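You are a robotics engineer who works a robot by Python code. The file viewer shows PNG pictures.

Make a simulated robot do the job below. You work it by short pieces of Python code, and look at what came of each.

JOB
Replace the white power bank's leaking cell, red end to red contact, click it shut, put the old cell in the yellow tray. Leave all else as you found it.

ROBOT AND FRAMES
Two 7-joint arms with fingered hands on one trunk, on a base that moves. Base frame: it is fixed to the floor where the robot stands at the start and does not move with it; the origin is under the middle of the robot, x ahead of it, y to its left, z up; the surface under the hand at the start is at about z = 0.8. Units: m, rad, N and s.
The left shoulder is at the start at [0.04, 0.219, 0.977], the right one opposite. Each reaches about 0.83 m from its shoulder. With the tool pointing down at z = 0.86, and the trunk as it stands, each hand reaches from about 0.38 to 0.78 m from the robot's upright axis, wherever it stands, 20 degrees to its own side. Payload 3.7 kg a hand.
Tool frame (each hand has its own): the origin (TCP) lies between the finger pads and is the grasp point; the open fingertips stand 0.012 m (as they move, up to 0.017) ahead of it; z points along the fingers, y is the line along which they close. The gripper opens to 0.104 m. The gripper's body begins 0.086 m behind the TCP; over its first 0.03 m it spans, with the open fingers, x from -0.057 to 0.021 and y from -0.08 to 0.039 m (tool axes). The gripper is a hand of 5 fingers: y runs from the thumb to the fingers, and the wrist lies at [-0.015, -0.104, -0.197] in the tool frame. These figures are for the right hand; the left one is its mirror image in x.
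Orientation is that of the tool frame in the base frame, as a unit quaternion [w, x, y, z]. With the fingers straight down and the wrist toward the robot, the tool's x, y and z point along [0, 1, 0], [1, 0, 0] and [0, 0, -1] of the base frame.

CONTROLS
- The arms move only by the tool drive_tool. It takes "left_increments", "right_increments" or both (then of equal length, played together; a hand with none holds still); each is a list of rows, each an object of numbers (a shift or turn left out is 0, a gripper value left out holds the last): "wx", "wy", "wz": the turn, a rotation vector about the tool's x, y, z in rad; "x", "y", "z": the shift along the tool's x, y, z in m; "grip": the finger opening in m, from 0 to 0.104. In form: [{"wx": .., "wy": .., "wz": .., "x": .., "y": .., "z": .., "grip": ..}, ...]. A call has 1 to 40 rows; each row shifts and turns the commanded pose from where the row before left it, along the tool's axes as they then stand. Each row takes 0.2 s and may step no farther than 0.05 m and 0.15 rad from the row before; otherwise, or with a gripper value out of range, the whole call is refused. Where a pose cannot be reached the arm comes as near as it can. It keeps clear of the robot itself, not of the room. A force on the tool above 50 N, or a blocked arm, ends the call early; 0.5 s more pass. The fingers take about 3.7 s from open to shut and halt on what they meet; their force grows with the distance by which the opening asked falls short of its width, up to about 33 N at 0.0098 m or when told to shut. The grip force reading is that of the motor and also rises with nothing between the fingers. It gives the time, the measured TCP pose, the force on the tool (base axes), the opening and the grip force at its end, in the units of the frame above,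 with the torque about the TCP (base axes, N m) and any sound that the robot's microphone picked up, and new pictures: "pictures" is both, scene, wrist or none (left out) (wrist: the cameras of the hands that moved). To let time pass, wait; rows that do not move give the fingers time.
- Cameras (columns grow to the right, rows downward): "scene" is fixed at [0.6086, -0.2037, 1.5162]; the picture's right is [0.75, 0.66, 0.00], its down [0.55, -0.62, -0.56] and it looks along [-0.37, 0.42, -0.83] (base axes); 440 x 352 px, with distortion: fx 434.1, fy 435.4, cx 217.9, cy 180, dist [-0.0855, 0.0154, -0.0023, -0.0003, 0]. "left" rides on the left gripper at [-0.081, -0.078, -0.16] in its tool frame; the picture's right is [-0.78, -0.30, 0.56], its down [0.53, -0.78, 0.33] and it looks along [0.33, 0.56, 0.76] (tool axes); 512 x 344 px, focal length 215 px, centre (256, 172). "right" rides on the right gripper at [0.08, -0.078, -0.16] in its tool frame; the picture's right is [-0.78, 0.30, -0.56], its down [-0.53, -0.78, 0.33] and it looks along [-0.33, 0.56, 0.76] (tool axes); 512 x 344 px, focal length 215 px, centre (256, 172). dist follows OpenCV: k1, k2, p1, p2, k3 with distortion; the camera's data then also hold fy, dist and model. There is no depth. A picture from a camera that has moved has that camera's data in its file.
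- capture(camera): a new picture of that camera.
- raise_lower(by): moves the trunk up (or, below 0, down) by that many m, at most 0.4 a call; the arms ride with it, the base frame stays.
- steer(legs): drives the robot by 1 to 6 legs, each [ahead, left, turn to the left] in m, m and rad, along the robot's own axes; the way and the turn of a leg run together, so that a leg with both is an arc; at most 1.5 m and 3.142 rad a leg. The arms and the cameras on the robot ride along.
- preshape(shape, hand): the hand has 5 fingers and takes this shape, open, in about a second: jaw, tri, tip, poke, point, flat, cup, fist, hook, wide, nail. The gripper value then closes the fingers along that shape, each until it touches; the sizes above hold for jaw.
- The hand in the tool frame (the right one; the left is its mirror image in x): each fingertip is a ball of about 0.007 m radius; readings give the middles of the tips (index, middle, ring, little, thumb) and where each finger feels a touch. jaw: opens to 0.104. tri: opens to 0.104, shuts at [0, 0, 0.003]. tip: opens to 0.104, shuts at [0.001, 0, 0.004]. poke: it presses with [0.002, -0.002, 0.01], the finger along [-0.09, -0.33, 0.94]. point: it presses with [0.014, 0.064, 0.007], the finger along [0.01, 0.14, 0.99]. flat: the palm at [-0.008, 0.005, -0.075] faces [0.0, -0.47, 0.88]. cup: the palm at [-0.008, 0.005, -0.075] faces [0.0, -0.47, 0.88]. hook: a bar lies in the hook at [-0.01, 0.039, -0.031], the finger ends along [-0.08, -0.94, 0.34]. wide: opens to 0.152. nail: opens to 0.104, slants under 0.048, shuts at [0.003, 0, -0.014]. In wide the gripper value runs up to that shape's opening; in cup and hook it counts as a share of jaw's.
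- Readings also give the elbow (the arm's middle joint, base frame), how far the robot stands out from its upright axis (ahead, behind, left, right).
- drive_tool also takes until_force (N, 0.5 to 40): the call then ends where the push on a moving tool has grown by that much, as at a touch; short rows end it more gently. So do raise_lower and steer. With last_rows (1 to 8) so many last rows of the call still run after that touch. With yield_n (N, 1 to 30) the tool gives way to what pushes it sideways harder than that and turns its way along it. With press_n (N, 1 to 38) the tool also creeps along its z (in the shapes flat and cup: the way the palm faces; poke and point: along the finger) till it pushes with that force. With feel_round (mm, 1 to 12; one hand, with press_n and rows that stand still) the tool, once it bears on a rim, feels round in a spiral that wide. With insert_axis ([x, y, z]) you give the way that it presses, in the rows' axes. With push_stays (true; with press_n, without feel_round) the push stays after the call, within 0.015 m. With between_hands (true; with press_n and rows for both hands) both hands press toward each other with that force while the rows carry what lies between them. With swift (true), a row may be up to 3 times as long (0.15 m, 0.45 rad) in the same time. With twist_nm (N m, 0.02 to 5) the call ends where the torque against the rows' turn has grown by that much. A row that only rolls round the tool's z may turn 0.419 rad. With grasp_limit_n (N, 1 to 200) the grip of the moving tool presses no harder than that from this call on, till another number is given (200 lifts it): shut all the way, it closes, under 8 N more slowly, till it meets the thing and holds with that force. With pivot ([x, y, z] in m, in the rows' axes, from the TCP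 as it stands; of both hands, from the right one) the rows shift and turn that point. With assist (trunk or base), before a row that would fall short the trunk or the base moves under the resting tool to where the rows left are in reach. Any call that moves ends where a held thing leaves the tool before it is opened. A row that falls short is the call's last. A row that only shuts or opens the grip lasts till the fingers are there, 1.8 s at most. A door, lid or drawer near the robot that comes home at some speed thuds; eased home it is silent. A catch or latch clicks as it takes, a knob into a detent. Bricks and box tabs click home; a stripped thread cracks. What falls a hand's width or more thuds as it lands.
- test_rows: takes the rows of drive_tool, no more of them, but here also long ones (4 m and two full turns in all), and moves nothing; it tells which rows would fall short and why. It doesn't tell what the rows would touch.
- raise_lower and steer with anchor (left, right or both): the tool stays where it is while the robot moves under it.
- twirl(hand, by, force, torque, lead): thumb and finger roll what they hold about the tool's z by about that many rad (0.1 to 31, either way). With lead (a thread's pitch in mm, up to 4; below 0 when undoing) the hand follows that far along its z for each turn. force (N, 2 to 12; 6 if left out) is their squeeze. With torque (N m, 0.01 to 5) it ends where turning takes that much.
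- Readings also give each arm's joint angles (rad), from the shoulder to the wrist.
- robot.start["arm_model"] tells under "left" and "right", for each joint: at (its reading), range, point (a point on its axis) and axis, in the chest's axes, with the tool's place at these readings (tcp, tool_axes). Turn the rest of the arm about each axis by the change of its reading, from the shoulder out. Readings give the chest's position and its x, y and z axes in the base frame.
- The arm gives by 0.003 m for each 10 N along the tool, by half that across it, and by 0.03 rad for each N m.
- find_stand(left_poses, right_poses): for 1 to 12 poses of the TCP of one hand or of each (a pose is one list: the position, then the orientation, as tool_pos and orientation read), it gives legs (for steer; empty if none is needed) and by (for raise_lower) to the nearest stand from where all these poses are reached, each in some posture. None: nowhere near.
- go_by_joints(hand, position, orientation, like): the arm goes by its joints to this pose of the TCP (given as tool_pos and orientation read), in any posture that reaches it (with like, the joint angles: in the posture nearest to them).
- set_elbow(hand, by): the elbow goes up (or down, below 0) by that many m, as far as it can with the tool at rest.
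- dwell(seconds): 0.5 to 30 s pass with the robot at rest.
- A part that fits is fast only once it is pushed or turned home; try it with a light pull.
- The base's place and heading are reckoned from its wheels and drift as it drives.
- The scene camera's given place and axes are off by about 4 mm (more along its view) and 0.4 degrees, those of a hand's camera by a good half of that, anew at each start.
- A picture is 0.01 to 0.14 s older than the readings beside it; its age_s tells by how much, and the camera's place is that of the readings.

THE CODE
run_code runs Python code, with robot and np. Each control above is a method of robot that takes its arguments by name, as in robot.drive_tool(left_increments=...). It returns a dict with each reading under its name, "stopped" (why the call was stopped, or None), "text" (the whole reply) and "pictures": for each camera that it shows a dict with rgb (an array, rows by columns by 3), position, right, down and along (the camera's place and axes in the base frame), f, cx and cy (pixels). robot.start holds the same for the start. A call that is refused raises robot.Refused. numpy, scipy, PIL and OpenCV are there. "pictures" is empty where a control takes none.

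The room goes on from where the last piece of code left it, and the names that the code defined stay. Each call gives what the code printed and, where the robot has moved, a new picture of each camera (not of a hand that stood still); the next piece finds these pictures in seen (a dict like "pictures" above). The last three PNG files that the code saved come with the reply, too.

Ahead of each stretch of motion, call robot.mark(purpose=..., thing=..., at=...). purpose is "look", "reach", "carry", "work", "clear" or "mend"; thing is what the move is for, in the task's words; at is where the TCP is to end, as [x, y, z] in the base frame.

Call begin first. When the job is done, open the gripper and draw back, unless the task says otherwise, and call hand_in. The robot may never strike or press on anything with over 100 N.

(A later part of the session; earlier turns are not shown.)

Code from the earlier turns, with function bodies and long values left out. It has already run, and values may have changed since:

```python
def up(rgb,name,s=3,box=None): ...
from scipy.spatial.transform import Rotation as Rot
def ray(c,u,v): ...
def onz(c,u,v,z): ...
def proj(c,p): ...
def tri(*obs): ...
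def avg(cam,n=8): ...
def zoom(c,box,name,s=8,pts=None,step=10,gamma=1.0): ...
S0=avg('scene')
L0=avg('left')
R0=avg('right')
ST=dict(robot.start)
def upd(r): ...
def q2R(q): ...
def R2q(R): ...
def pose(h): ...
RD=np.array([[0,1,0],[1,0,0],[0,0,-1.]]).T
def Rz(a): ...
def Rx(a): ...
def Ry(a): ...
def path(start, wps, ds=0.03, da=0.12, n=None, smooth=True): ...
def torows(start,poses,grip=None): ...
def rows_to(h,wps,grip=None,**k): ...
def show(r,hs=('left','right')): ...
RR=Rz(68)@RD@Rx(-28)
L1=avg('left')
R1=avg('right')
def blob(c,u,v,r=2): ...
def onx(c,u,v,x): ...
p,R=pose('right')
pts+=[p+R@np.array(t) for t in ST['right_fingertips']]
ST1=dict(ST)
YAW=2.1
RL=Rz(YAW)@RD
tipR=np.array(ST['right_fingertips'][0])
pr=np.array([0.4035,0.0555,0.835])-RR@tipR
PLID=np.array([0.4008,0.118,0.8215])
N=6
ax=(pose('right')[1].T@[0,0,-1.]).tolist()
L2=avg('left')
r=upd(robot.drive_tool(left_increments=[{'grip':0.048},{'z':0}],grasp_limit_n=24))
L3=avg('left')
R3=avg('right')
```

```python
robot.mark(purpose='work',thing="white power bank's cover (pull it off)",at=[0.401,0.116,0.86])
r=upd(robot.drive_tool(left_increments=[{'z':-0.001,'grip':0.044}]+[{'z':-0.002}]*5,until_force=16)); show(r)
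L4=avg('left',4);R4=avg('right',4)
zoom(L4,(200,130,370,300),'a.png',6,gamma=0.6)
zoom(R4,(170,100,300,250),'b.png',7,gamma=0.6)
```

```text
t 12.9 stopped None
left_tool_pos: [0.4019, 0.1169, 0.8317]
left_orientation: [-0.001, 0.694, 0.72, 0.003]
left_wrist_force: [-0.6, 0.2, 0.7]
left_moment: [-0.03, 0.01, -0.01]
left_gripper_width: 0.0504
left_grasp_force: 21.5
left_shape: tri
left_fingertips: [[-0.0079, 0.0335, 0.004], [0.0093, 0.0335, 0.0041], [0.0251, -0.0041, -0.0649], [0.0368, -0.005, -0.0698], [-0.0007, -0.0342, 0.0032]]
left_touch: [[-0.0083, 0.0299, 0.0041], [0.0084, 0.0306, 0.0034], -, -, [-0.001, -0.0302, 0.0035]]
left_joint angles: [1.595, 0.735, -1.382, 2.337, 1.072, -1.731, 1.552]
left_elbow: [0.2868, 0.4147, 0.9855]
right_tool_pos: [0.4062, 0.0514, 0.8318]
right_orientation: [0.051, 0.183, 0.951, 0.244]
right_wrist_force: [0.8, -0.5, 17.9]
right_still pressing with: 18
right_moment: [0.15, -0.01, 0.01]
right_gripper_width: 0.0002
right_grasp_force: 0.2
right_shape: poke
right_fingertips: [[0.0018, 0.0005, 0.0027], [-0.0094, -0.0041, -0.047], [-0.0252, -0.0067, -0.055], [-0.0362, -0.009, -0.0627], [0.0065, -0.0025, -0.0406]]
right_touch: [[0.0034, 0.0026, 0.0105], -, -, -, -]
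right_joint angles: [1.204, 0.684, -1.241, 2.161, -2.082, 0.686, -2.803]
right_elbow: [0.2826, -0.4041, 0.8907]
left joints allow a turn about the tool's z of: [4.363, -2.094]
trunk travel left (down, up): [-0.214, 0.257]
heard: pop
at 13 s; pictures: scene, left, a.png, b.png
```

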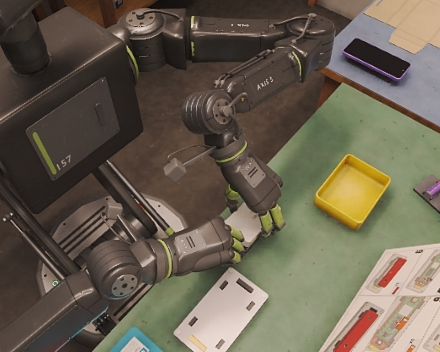

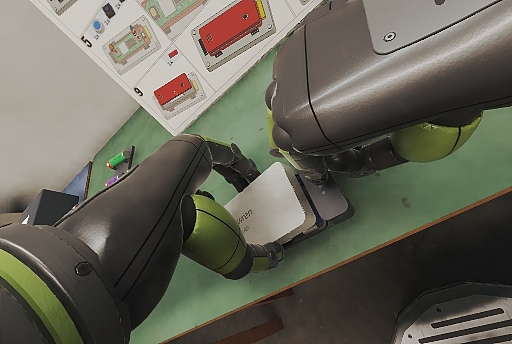

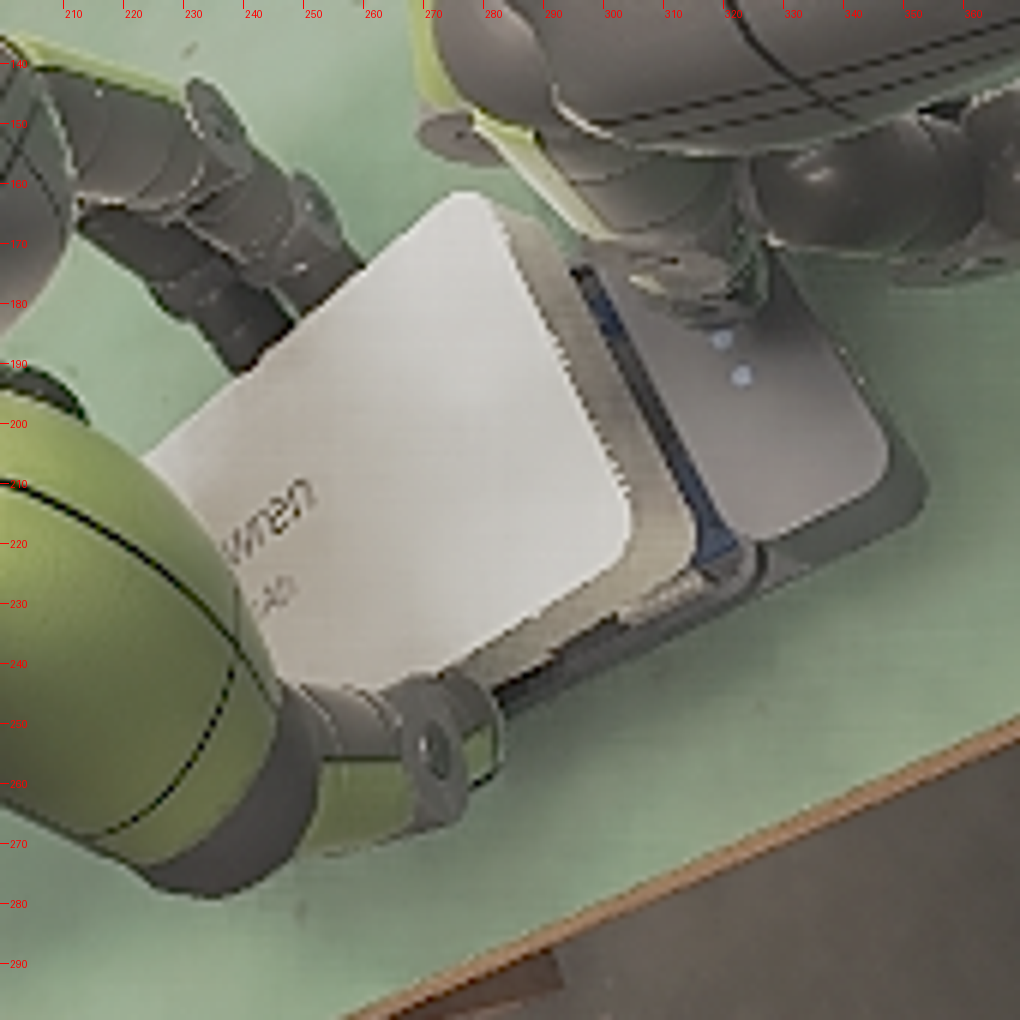

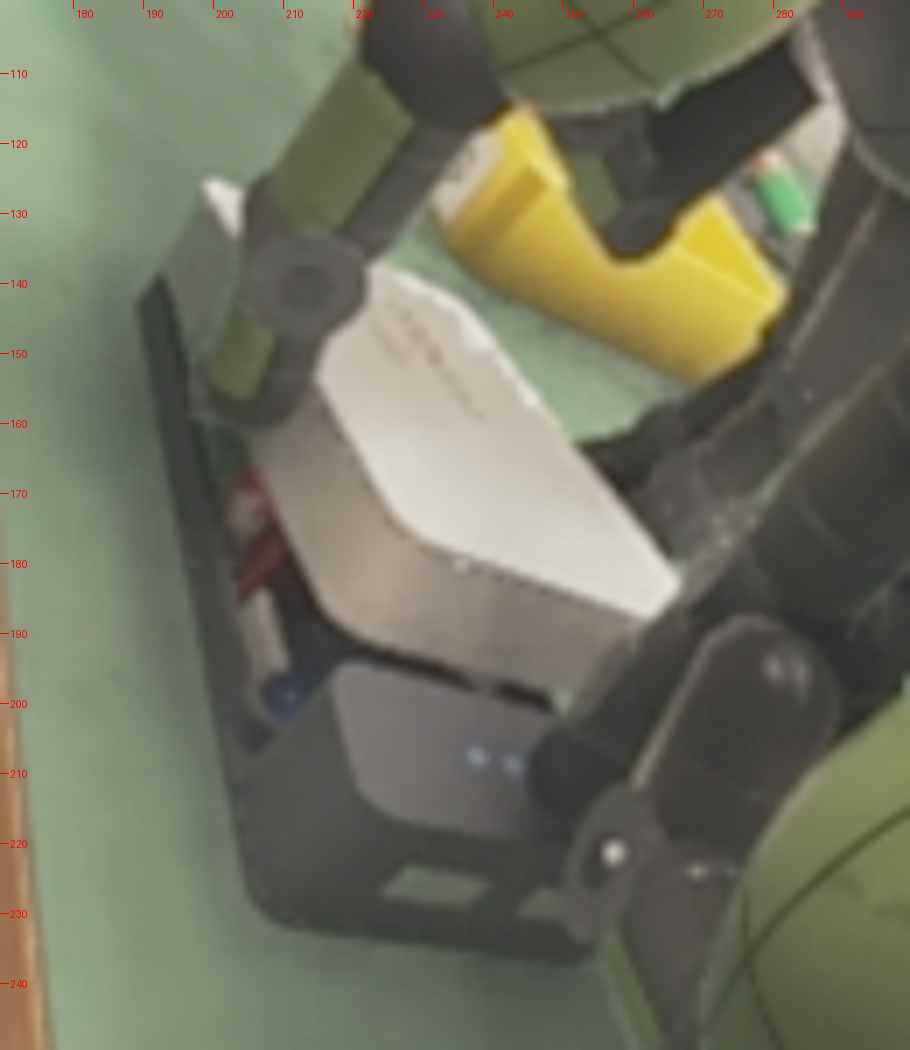

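```python
r=upd(robot.drive_tool(left_increments=[{'z':-0.003}]*4,until_force=8)); show(r)
L5=avg('left',4);R5=avg('right',4)
zoom(L5,(200,130,370,300),'a.png',6,gamma=0.6)
zoom(R5,(170,100,300,250),'b.png',7,gamma=0.6)
```

```text
t 14.3 stopped None
left_tool_pos: [0.4014, 0.118, 0.8429]
left_orientation: [-0.001, 0.694, 0.72, 0.003]
left_wrist_force: [-0.7, -0.1, 0.4]
left_moment: [-0.02, -0.01, 0.02]
left_gripper_width: 0.0503
left_grasp_force: 20.7
left_shape: tri
left_fingertips: [[-0.0087, 0.0339, 0.0046], [0.0093, 0.0335, 0.0041], [0.0251, -0.0041, -0.0649], [0.0368, -0.005, -0.0698], [0.0011, -0.0345, 0.003]]
left_touch: [[-0.008, 0.0289, 0.0036], [0.0096, 0.03, 0.004], -, -, [0.0003, -0.0294, 0.0033]]
left_joint angles: [1.618, 0.731, -1.358, 2.327, 1.11, -1.745, 1.539]
left_elbow: [0.2894, 0.4172, 0.9944]
right_tool_pos: [0.4062, 0.0514, 0.8318]
right_orientation: [0.051, 0.183, 0.951, 0.244]
right_wrist_force: [1.2, -1.2, 17.7]
right_still pressing with: 18
right_moment: [0.17, 0.02, 0.01]
right_gripper_width: 0.0002
right_grasp_force: 0.1
right_shape: poke
right_fingertips: [[0.0018, 0.0005, 0.0027], [-0.0094, -0.0041, -0.047], [-0.0252, -0.0067, -0.055], [-0.0362, -0.009, -0.0627], [0.0065, -0.0025, -0.0406]]
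right_touch: [[0.0045, 0.0026, 0.0106], -, -, -, -]
right_joint angles: [1.206, 0.684, -1.241, 2.161, -2.082, 0.686, -2.803]
right_elbow: [0.2826, -0.4041, 0.8907]
left joints allow a turn about the tool's z of: [4.189, -2.094]
trunk travel left (down, up): [-0.214, 0.257]
at 14 s; pictures: scene, left, a.png, b.png
```

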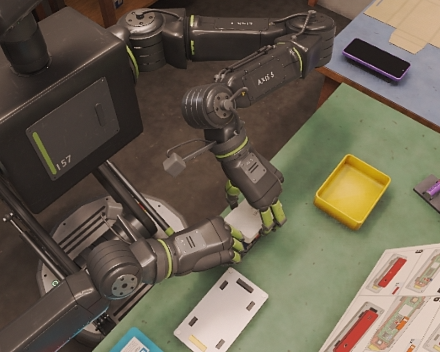

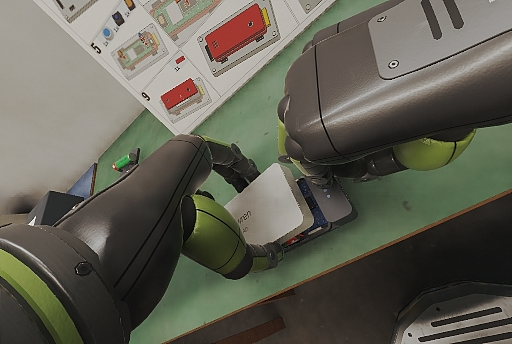

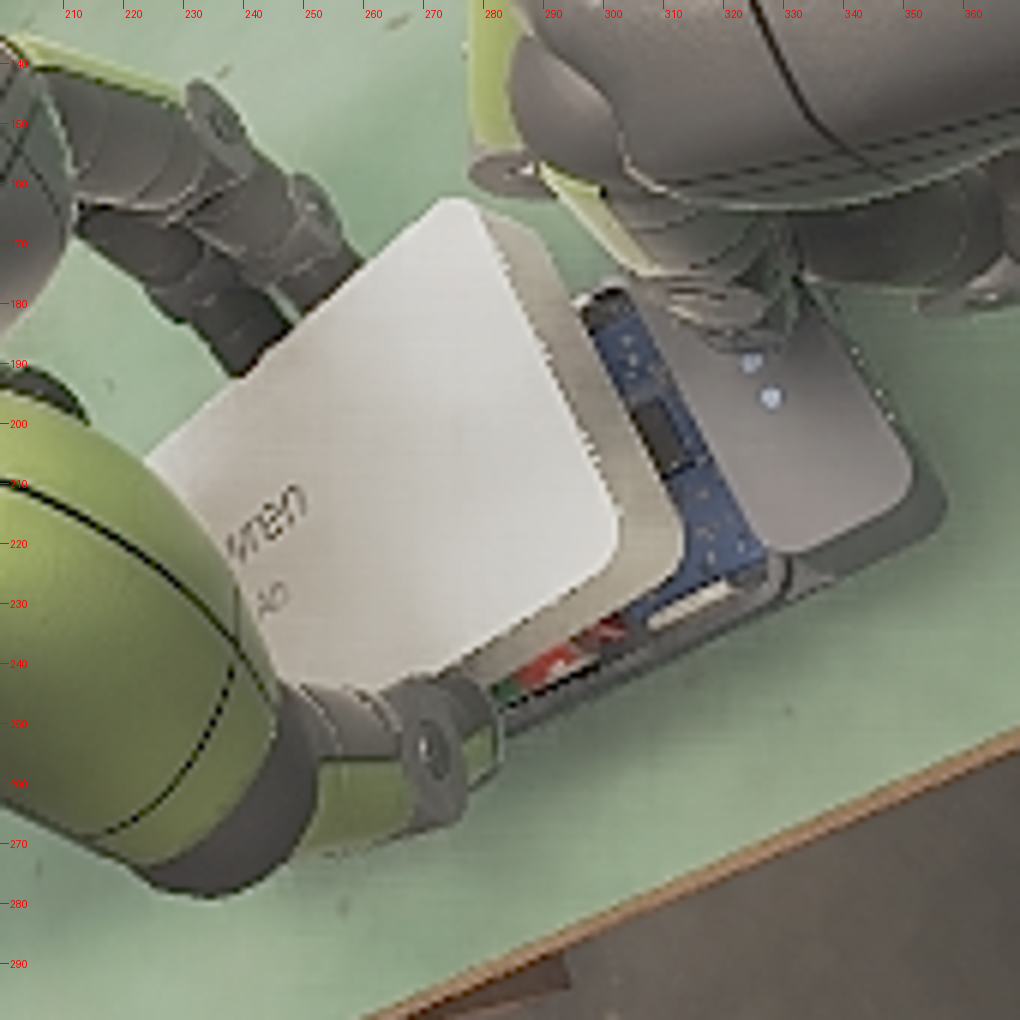

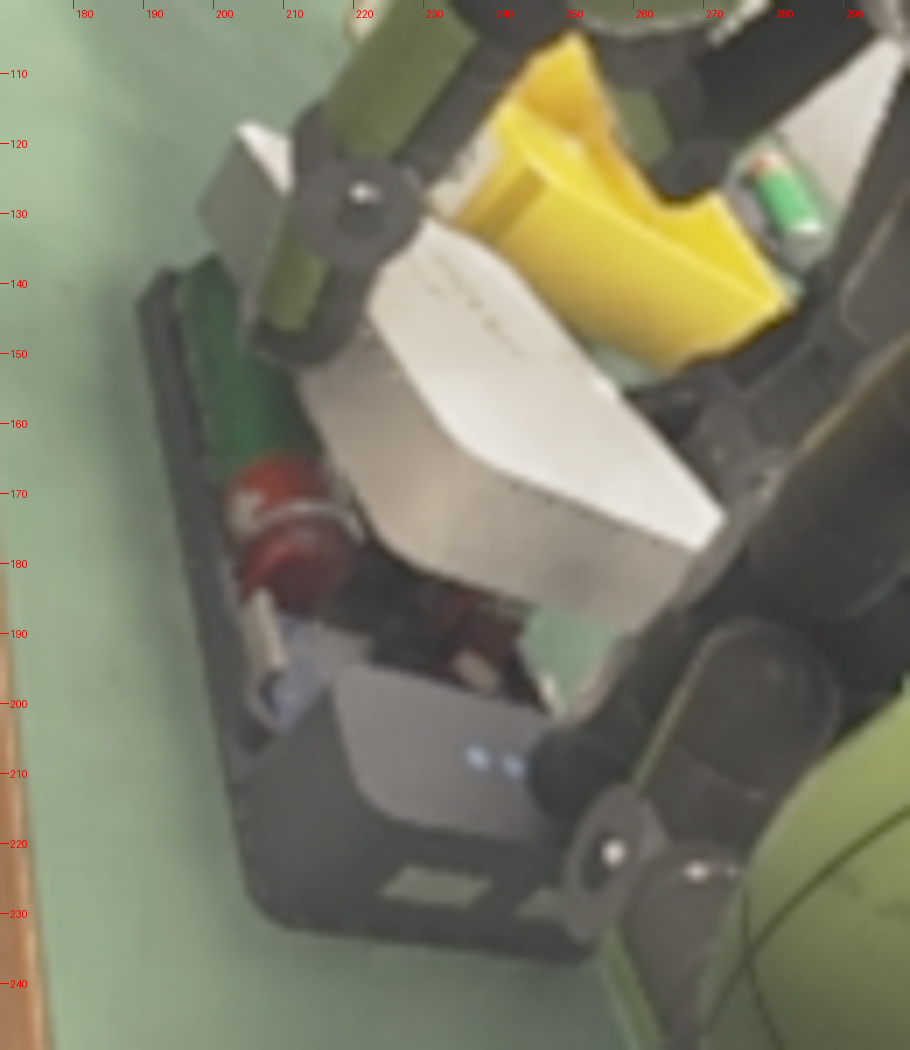

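```python
print('poster bottom',onz(S0,1157/3,750/3,0.8),onz(L0,925/3,250/3,0.8),onz(R0,97/3,110/3,0.8),'table edge',onz(S0,200,235.5,0.8),onz(L0,1300/3,737/3,0.8))
PD=np.array([0.512,0.145,0.8135])
robot.mark(purpose='carry',thing="white power bank's cover",at=PD.tolist())
r=upd(robot.drive_tool(left_increments=rows_to('left',[([0.403,0.120,0.862],RL),([0.43,0.127,0.868],RL),([0.49,0.141,0.862],RL),([0.51,0.145,0.848],RL),(PD+[0,0,0.02],RL)],ds=0.02)))
print(r['stopped'],r['left_tool_pos'])
r=upd(robot.drive_tool(left_increments=rows_to('left',[(PD-[0,0,0.004],RL)],ds=0.003,smooth=False),until_force=4)); show(r)
L6=avg('left',4);R6=avg('right');S6=avg('scene')
zoom(L6,(200,130,370,300),'a.png',6,gamma=0.6)
zoom(R6,(170,110,300,250),'b.png',8,gamma=0.6)
```

```text
poster bottom [0.6191 0.2445 0.8   ] [0.629  0.2456 0.8   ] [0.6237 0.2482 0.8   ] table edge [0.3455 0.0432 0.8   ] [0.3374 0.2474 0.8   ]
None [0.5118, 0.1447, 0.833]
t 19.0 stopped stopped in row 8 (left hand): the force on the tool changed by as much as was asked; the commanded pose now lies on the row's line, as far along as the tool got
left_tool_pos: [0.5118, 0.1444, 0.814]
left_orientation: [0.002, 0.694, 0.72, 0.0]
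left_wrist_force: [-0.9, 0.3, 2.3]
left_moment: [0.11, -0.07, 0.01]
left_gripper_width: 0.0501
left_grasp_force: 20.8
left_shape: tri
left_fingertips: [[-0.007, 0.0339, 0.0031], [0.0094, 0.0337, 0.0028], [0.0251, -0.0041, -0.0649], [0.0368, -0.005, -0.0698], [0.0006, -0.0346, 0.0033]]
left_touch: [[-0.0076, 0.0304, 0.003], [0.0091, 0.0302, 0.0034], -, -, [0.0005, -0.0292, 0.0024]]
left_joint angles: [1.524, 0.745, -1.401, 1.962, 0.977, -1.494, 1.234]
left_elbow: [0.284, 0.4196, 0.9668]
right_tool_pos: [0.406, 0.0523, 0.8308]
right_orientation: [0.051, 0.183, 0.951, 0.244]
right_wrist_force: [2.6, 1.8, 17.6]
right_still pressing with: 18
right_moment: [0.08, 0.01, -0.02]
right_gripper_width: 0.0002
right_grasp_force: 0.0
right_shape: poke
right_fingertips: [[0.0023, -0.0007, 0.0033], [-0.0094, -0.0041, -0.047], [-0.0252, -0.0067, -0.055], [-0.0362, -0.009, -0.0627], [0.0061, -0.0036, -0.0411]]
right_touch: [[0.0046, -0.0006, 0.0078], -, -, -, -]
right_joint angles: [1.204, 0.682, -1.243, 2.159, -2.084, 0.686, -2.803]
right_elbow: [0.2815, -0.4024, 0.8892]
left joints allow a turn about the tool's z of: [3.665, -2.443]
trunk travel left (down, up): [-0.214, 0.257]
stopped in row 8 (left hand): the force on the tool changed by as much as was asked; the commanded pose now lies on the row's line, as far along as the tool got
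at 19 s; pictures: scene, left, a.png, b.png
```

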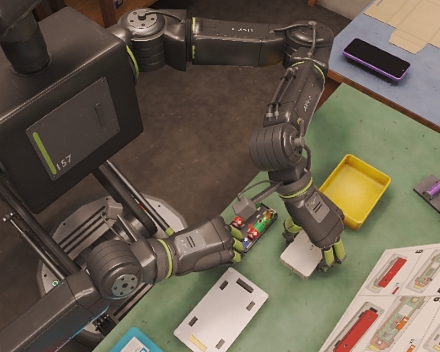

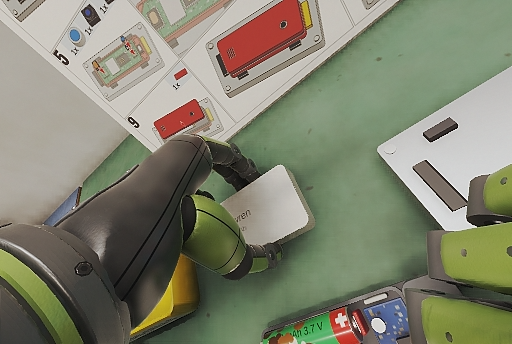

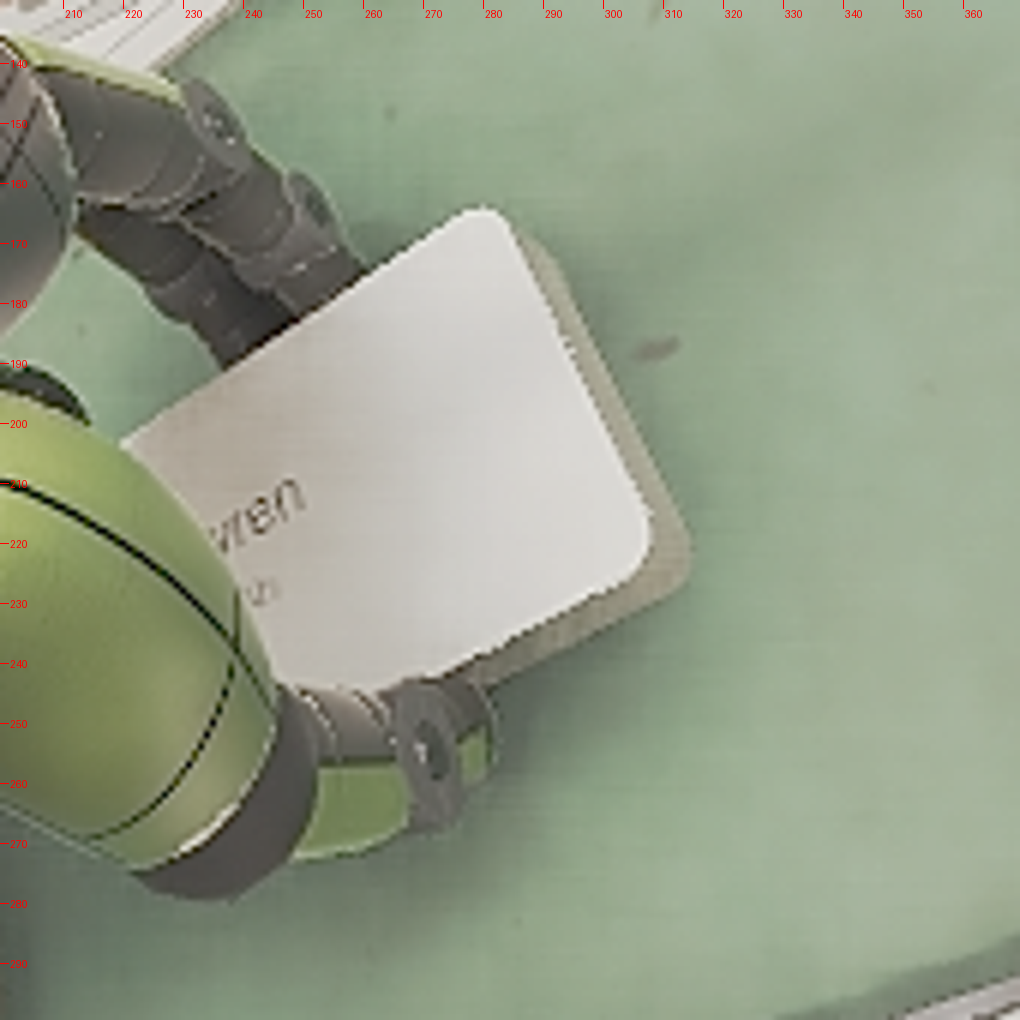

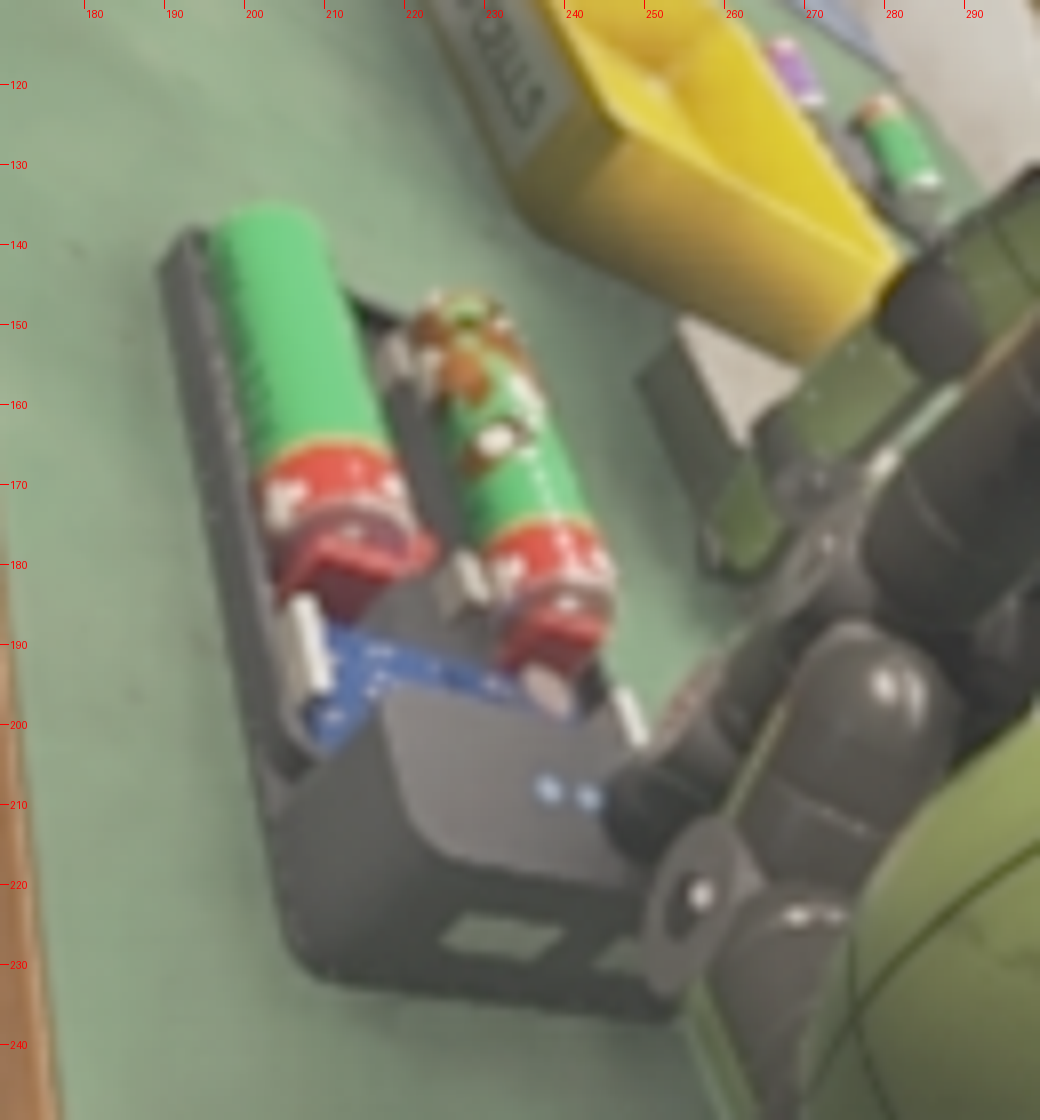

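```python
ST6=dict(ST); L6=avg('left')
zoom(S6,(225,190,290,260),'a.png',16,gamma=0.8)
zoom(L6,(250,275,420,344),'b.png',8,gamma=0.8)
zoom(R6,(185,125,260,215),'c.png',13,gamma=0.7)
for z in (0.812,0.814): print(z,[onz(R6,u,v,z) for u,v in [(203.5,142),(210,171),(213.5,179.5),(228,153),(236.5,181),(239,188)]])
```

```text
0.812 [array([0.3854, 0.1654, 0.812 ]), array([0.3854, 0.1139, 0.812 ]), array([0.3875, 0.1021, 0.812 ]), array([0.4228, 0.1658, 0.812 ]), array([0.4214, 0.1133, 0.812 ]), array([0.4217, 0.1024, 0.812 ])]
0.814 [array([0.3836, 0.1617, 0.814 ]), array([0.3836, 0.1111, 0.814 ]), array([0.3856, 0.0996, 0.814 ]), array([0.4204, 0.1622, 0.814 ]), array([0.419 , 0.1106, 0.814 ]), array([0.4193, 0.0999, 0.814 ])]
at 19 s; pictures: a.png, b.png, c.png
```

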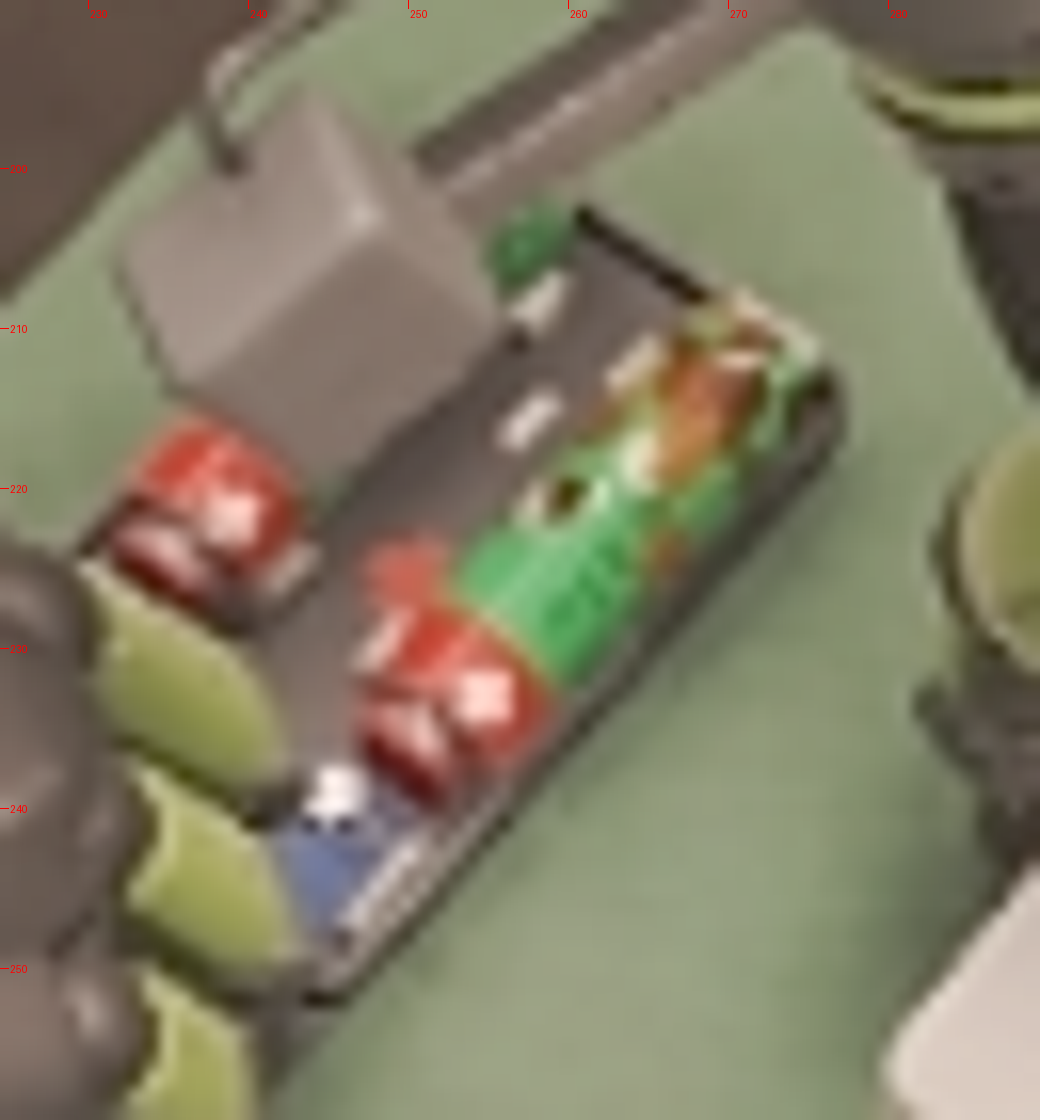

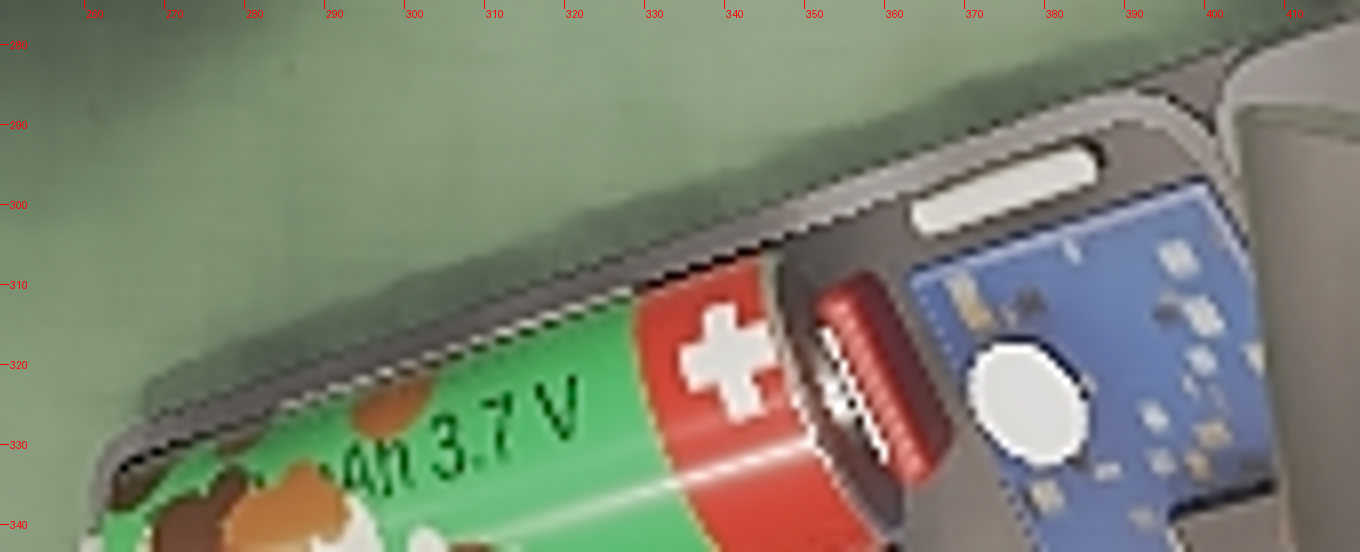

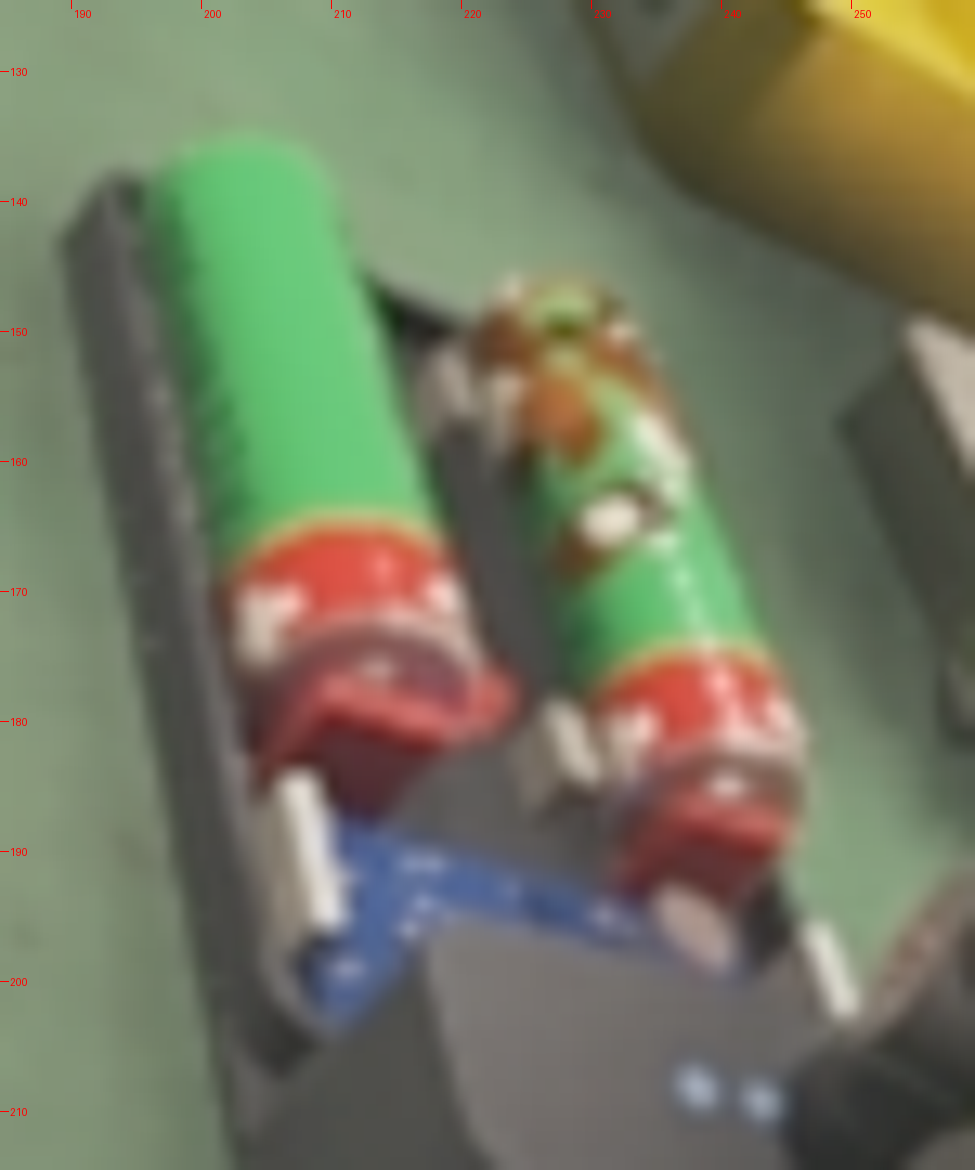

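```python
robot.mark(purpose='clear',thing="white power bank's cover",at=[0.512,0.145,0.85])
r=upd(robot.drive_tool(left_increments=[{'grip':0.072}]))
L7a=avg('left');ST7a=dict(ST)
robot.mark(purpose='reach',thing="leaking cell",at=[0.419,0.134,0.817])
s=pose('left'); ps=path(s,[([0.512,0.1445,0.845],RL),([0.495,0.143,0.858],RL),([0.44,0.137,0.858],RL),([0.4195,0.1345,0.848],RL)],ds=0.016)
rows=torows(s,ps)
for row,(p,R) in zip(rows,ps):
    if p[2]>0.838: row['grip']=0.022
r=upd(robot.drive_tool(left_increments=rows)); show(r)
L7=avg('left');R7=avg('right');S7=avg('scene');ST7=dict(ST)
zoom(L7,(220,160,370,280),'a.png',8,gamma=0.6)
zoom(R7,(180,90,300,220),'b.png',8,gamma=0.6)
```

```text
t 22.8 stopped None
left_tool_pos: [0.4191, 0.1349, 0.8487]
left_orientation: [-0.001, 0.693, 0.721, 0.0]
left_wrist_force: [-0.2, 0.0, -0.2]
left_moment: [0.01, 0.01, -0.02]
left_gripper_width: 0.0227
left_grasp_force: 0.0
left_shape: tri
left_fingertips: [[-0.0091, 0.0179, 0.0042], [0.0091, 0.0181, 0.0042], [0.0247, -0.0068, -0.055], [0.0369, -0.0086, -0.0626], [0.0, -0.019, 0.0031]]
left_joint angles: [1.609, 0.791, -1.335, 2.276, 1.114, -1.702, 1.438]
left_elbow: [0.276, 0.4334, 0.9892]
right_tool_pos: [0.4054, 0.0511, 0.8289]
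right_orientation: [0.051, 0.183, 0.951, 0.243]
right_wrist_force: [-2.0, -3.8, 16.7]
right_still pressing with: 18
right_moment: [0.05, -0.02, 0.03]
right_gripper_width: 0.0002
right_grasp_force: 0.0
right_shape: poke
right_fingertips: [[0.0013, 0.0021, 0.0044], [-0.0094, -0.0041, -0.047], [-0.0252, -0.0067, -0.055], [-0.0362, -0.009, -0.0627], [0.0061, -0.0036, -0.0411]]
right_touch: [[0.003, 0.0035, 0.0086], -, -, -, -]
right_joint angles: [1.208, 0.686, -1.243, 2.162, -2.079, 0.689, -2.803]
right_elbow: [0.2824, -0.4038, 0.8898]
left joints allow a turn about the tool's z of: [4.189, -2.094]
trunk travel left (down, up): [-0.214, 0.257]
at 23 s; pictures: scene, left, a.png, b.png
```

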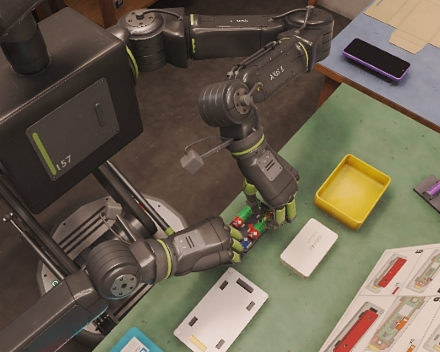

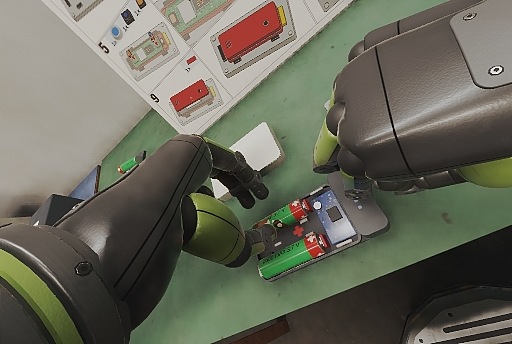

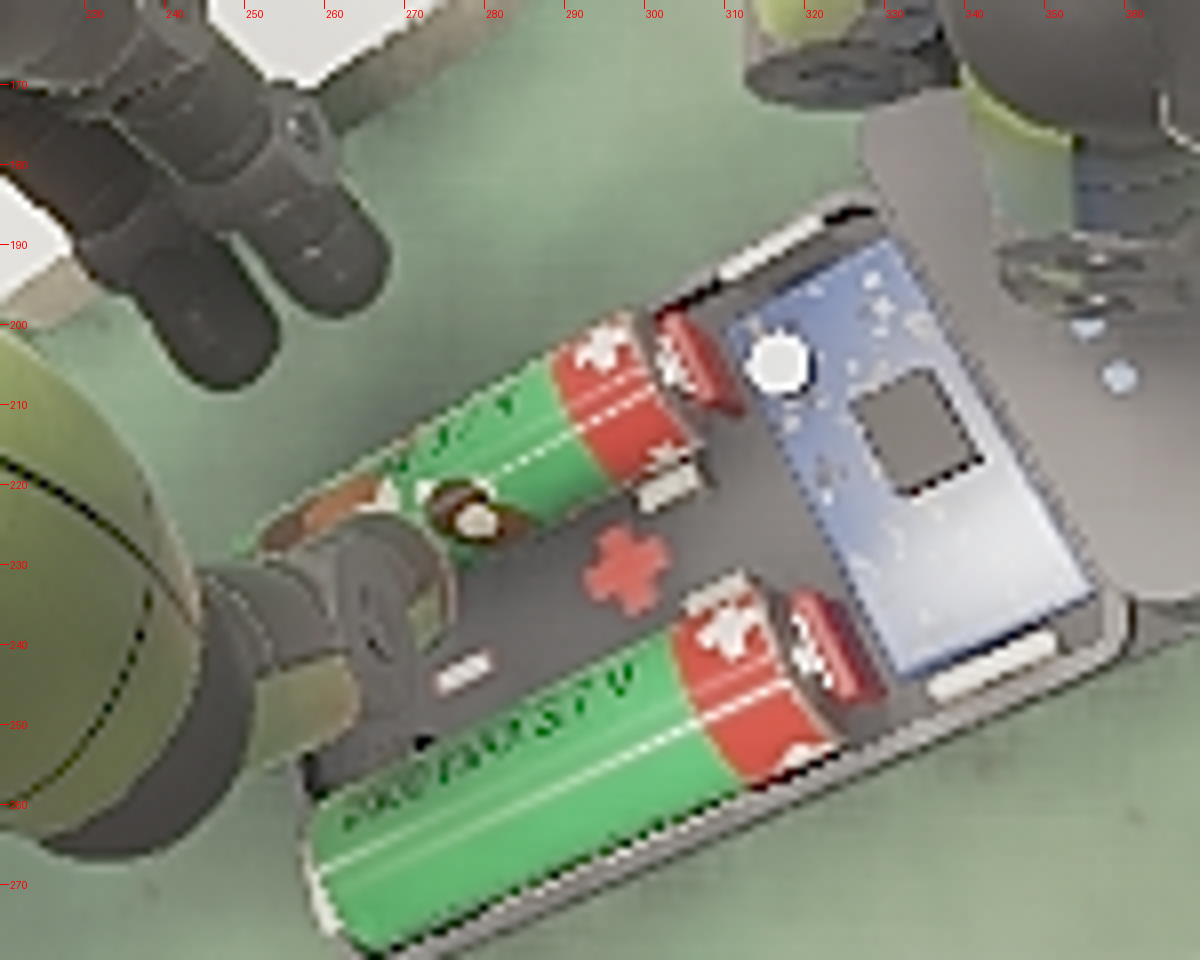

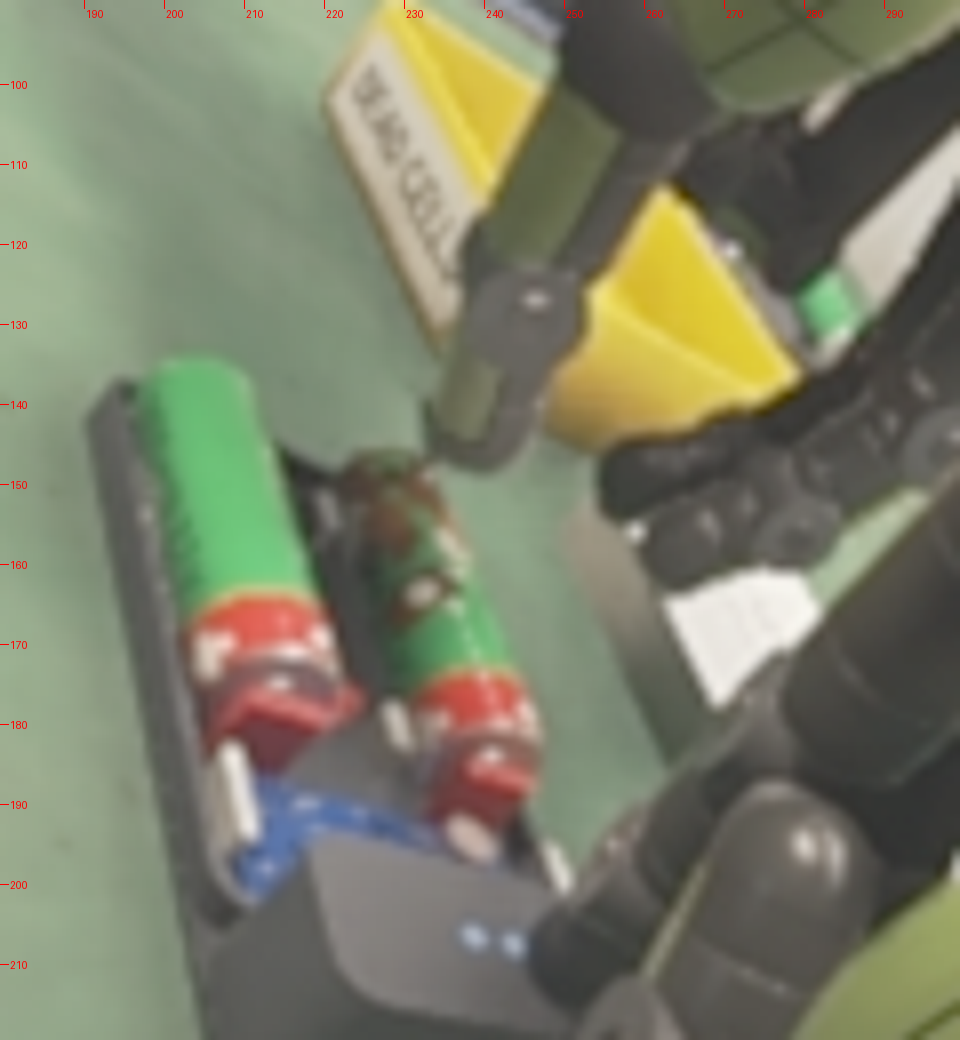

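```python
from scipy.optimize import least_squares
def dblob(c,u,v,r=4):
    a=-c['rgb'].astype(float).sum(2); u0,v0=int(round(u)),int(round(v))
    w=a[v0-r:v0+r+1,u0-r:u0+r+1]; w=np.clip(w-(w.min()+w.max())/2,0,None)
    V,U=np.mgrid[v0-r:v0+r+1,u0-r:u0+r+1]; return (w*U).sum()/w.sum(),(w*V).sum()/w.sum()
def bblob(c,u,v,r=2):
    for i in range(2):
        a=c['rgb'].astype(float).sum(2); u0,v0=int(round(u)),int(round(v))
        w=a[v0-r:v0+r+1,u0-r:u0+r+1]; w=np.clip(w-(w.min()+w.max())/2,0,None)
        V,U=np.mgrid[v0-r:v0+r+1,u0-r:u0+r+1]; u,v=(w*U).sum()/w.sum(),(w*V).sum()/w.sum()
    return u,v
G=globals()
OBS={}
OBS['led1']=[(n,*bblob(G[n],u,v)) for n,u,v in [('S0',223.4,240.6),('R0',41.7,237.7),('L1',337.4,203),('R1',216.2,228.9),('L3',318,188),('L4',323,192),('L5',328,195.7),('L7',359.5,206.5),('R3',237.6,207.6),('R6',238,208),('R7',238.7,206.5)]]
OBS['led4']=[(n,*bblob(G[n],u,v)) for n,u,v in [('S0',231.3,246.6),('R0',54.2,222.6),('L1',328.4,187.7),('R1',230.7,230.5)]]
OBS['cap']=[('L6',377.9,324.7),('L7',316.5,204.7),('R6',237.8,195.7),('S6',245.3,239)]
OBS['plus']=[('L7',297.7,230.5),('S6',250,225.6)]
OBS['minus']=[('L7',277.5,243.5),('S6',257.6,215.8)]
OBS['crust']=[('L7',279,224.3),('R6',231.4,164.3),('R7',232.2,163.3)]
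sp,_=tri((L1,405,212),(R1,180.5,291.5))
OBS['speck']=[(n,*dblob(G[n],*dblob(G[n],*proj(G[n],sp),7),7)) for n in ('L1','R1','R0','L3','L7','R3','R7')]
print(OBS['speck'])
def tipw(S,h,i): return np.array(S[h+'_tool_pos'])+q2R(S[h+'_orientation'])@np.array(S[h+'_fingertips'][i])
FIX=[('L1',252.4,167.8,tipw(ST1,'left',0),True),('L1',239.4,176.8,tipw(ST1,'left',1),True),
     ('L7',261.1,192.3,tipw(ST7,'left',0),True),('L7',247.3,201.4,tipw(ST7,'left',1),True),
     ('R1',251.5,210.3,tipw(ST1,'right',0),True),('R1',264.8,165.4,tipw(ST1,'left',1),False),('R1',269.8,174.6,tipw(ST1,'left',0),False),
     ('R7',259,149.2,tipw(ST7,'left',1),False),('R7',264.3,157.6,tipw(ST7,'left',0),False)]
def corr(c,x,dp=(0,0,0),dw=(0,0,0)):
    A=np.array([c['right'],c['down'],c['along']]).T
    B=A@Rot.from_rotvec(np.array(x[3:6])+dw).as_matrix(); d=dict(c)
    d['position']=np.array(c['position'])+A@x[:3]+dp; d['right'],d['down'],d['along']=B.T; return d
def bundle():
    names=sorted({o[0] for v in OBS.values() for o in v if o[0][0]!='S'}|{f[0] for f in FIX if f[0][0]!='S'}); keys=list(OBS)
    X0=np.concatenate([np.zeros(18+6*len(names))]+[tri(*[(G[n],u,v) for n,u,v in OBS[k]])[0] for k in keys])
    def cams(X,n,own=False):
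        i='LRS'.index(n[0]); x=X[6*i:6*i+6]
        if n[0]=='S' or own: return corr(G[n],x)
        j=18+6*names.index(n); return corr(G[n],x,X[j:j+3],X[j+3:j+6])
    o=18+6*len(names)
    def res(X):
        R=list(X[:18]/np.array(([.002]*3+[.004]*3)*2+[.004,.004,.007]+[.007]*3))+list(X[18:o]/np.tile([.0007]*3+[.002]*3,len(names)))
        for i,k in enumerate(keys):
            for n,u,v in OBS[k]: R+=list((proj(cams(X,n),X[o+3*i:o+3*i+3])-[u,v])/0.4)
        for n,u,v,p,own in FIX: R+=list((proj(cams(X,n,own),p)-[u,v])/(0.7 if own else 1.0))
        return np.array(R)
    s=least_squares(res,X0,x_scale=1e-3,loss='soft_l1'); X=s.x
    print('cost',s.cost,len(s.fun)); 
    for i,k in enumerate(keys): print(k,X[o+3*i:o+3*i+3])
    CAL={k:X[6*i:6*i+6] for i,k in enumerate('LRS')}; print(CAL)
    return CAL,{n:cams(X,n) for n in names}
CAL,CC=bundle()
def cyl_pts(c0,yaw,L=0.065,r=0.009,ts=(-.5,-.5+0.0115/0.065,.5)):
    a=Rz(yaw)@[0,1,0]; b=Rz(yaw)@[1,0,0]
    return [np.array(c0)+a*L*t+r*(b*np.cos(h)+np.array([0,0,1])*np.sin(h)) for t in ts for h in np.linspace(0,2*np.pi,24,endpoint=False)]
# fit cells from silhouettes
def lined(c,u,v,p,a):
    o,d=ray(c,u,v); n=np.cross(d,a); n/=np.linalg.norm(n); return abs((p-o)@n)
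S6c=corr(S6,CAL['S'])
silA=[(CC['L7'],302,238.7),(CC['L7'],262,257.7),(CC['L7'],312,258.2),(CC['L7'],268,277.2),(CC['R6'],210,141),(CC['R6'],218,164),(CC['R6'],196,142),(CC['R6'],201.3,167)]
silB=[(CC['L7'],288,203.7),(CC['L7'],274,212),(CC['L7'],295,220.3),(CC['L7'],287,224.7),(CC['L6'],328,310.5),(CC['L6'],305,318.3),(CC['R6'],243.3,174),(CC['R6'],239,164),(CC['R6'],227.6,173)]
def f(x):
    a=Rz(x[3])@[0,1,0]
    return [lined(c,u,v,np.array([x[0],.134,x[2]]),a)-x[4] for c,u,v in silA]+[lined(c,u,v,np.array([x[1],.134,x[2]]),a)-x[4] for c,u,v in silB]
s=least_squares(f,[.3835,.419,.8135,2.1,.009]); print(s.x,s.fun)
xc=s.x
pts=cyl_pts([xc[0],.1335,xc[2]],2.1)+cyl_pts([xc[1],.1348,xc[2]],2.1)
zoom(CC['L7'],(230,180,350,290),'a.png',9,pts=pts,gamma=0.7)
zoom(CC['R6'],(185,125,260,215),'b.png',11,pts=pts,gamma=0.7)
```

```text
[('L1', np.float64(404.2985842985843), np.float64(211.62548262548262)), ('R1', np.float64(181.77787851314596), np.float64(291.39075249320035)), ('R0', np.float64(68.9336917562724), np.float64(277.50716845878134)), ('L3', np.float64(402.65106951871655), np.float64(197.36764705882354)), ('L7', np.float64(445.12345679012344), np.float64(216.85660018993352)), ('R3', np.float64(205.30769230769232), np.float64(271.86853146853144)), ('R7', np.float64(206.710407239819), np.float64(270.71794871794873))]
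cost 17.047839804377762 168
led1 [0.3925 0.0574 0.8246]
led4 [0.4101 0.0578 0.8251]
cap [0.4153 0.0914 0.8088]
plus [0.4027 0.1213 0.8019]
minus [0.3999 0.1479 0.8006]
crust [0.4115 0.1319 0.8173]
speck [0.366  0.0113 0.8021]
{'L': array([ 0.0003, -0.0007, -0.0005, -0.0013,  0.0013, -0.0038]), 'R': array([-0.0026, -0.0007,  0.0006, -0.0016, -0.0008, -0.0013]), 'S': array([ 0.0012, -0.0003,  0.0004,  0.0009,  0.0014, -0.0004])}
[0.3819 0.4189 0.8119 1.4626 0.0088] [-0.      0.0004  0.0008  0.0004 -0.0008  0.0006 -0.0007 -0.0006 -0.0002
 -0.0005  0.0001  0.0003  0.0005  0.0005 -0.0001 -0.0005 -0.0005]
at 23 s; pictures: a.png, b.png
```

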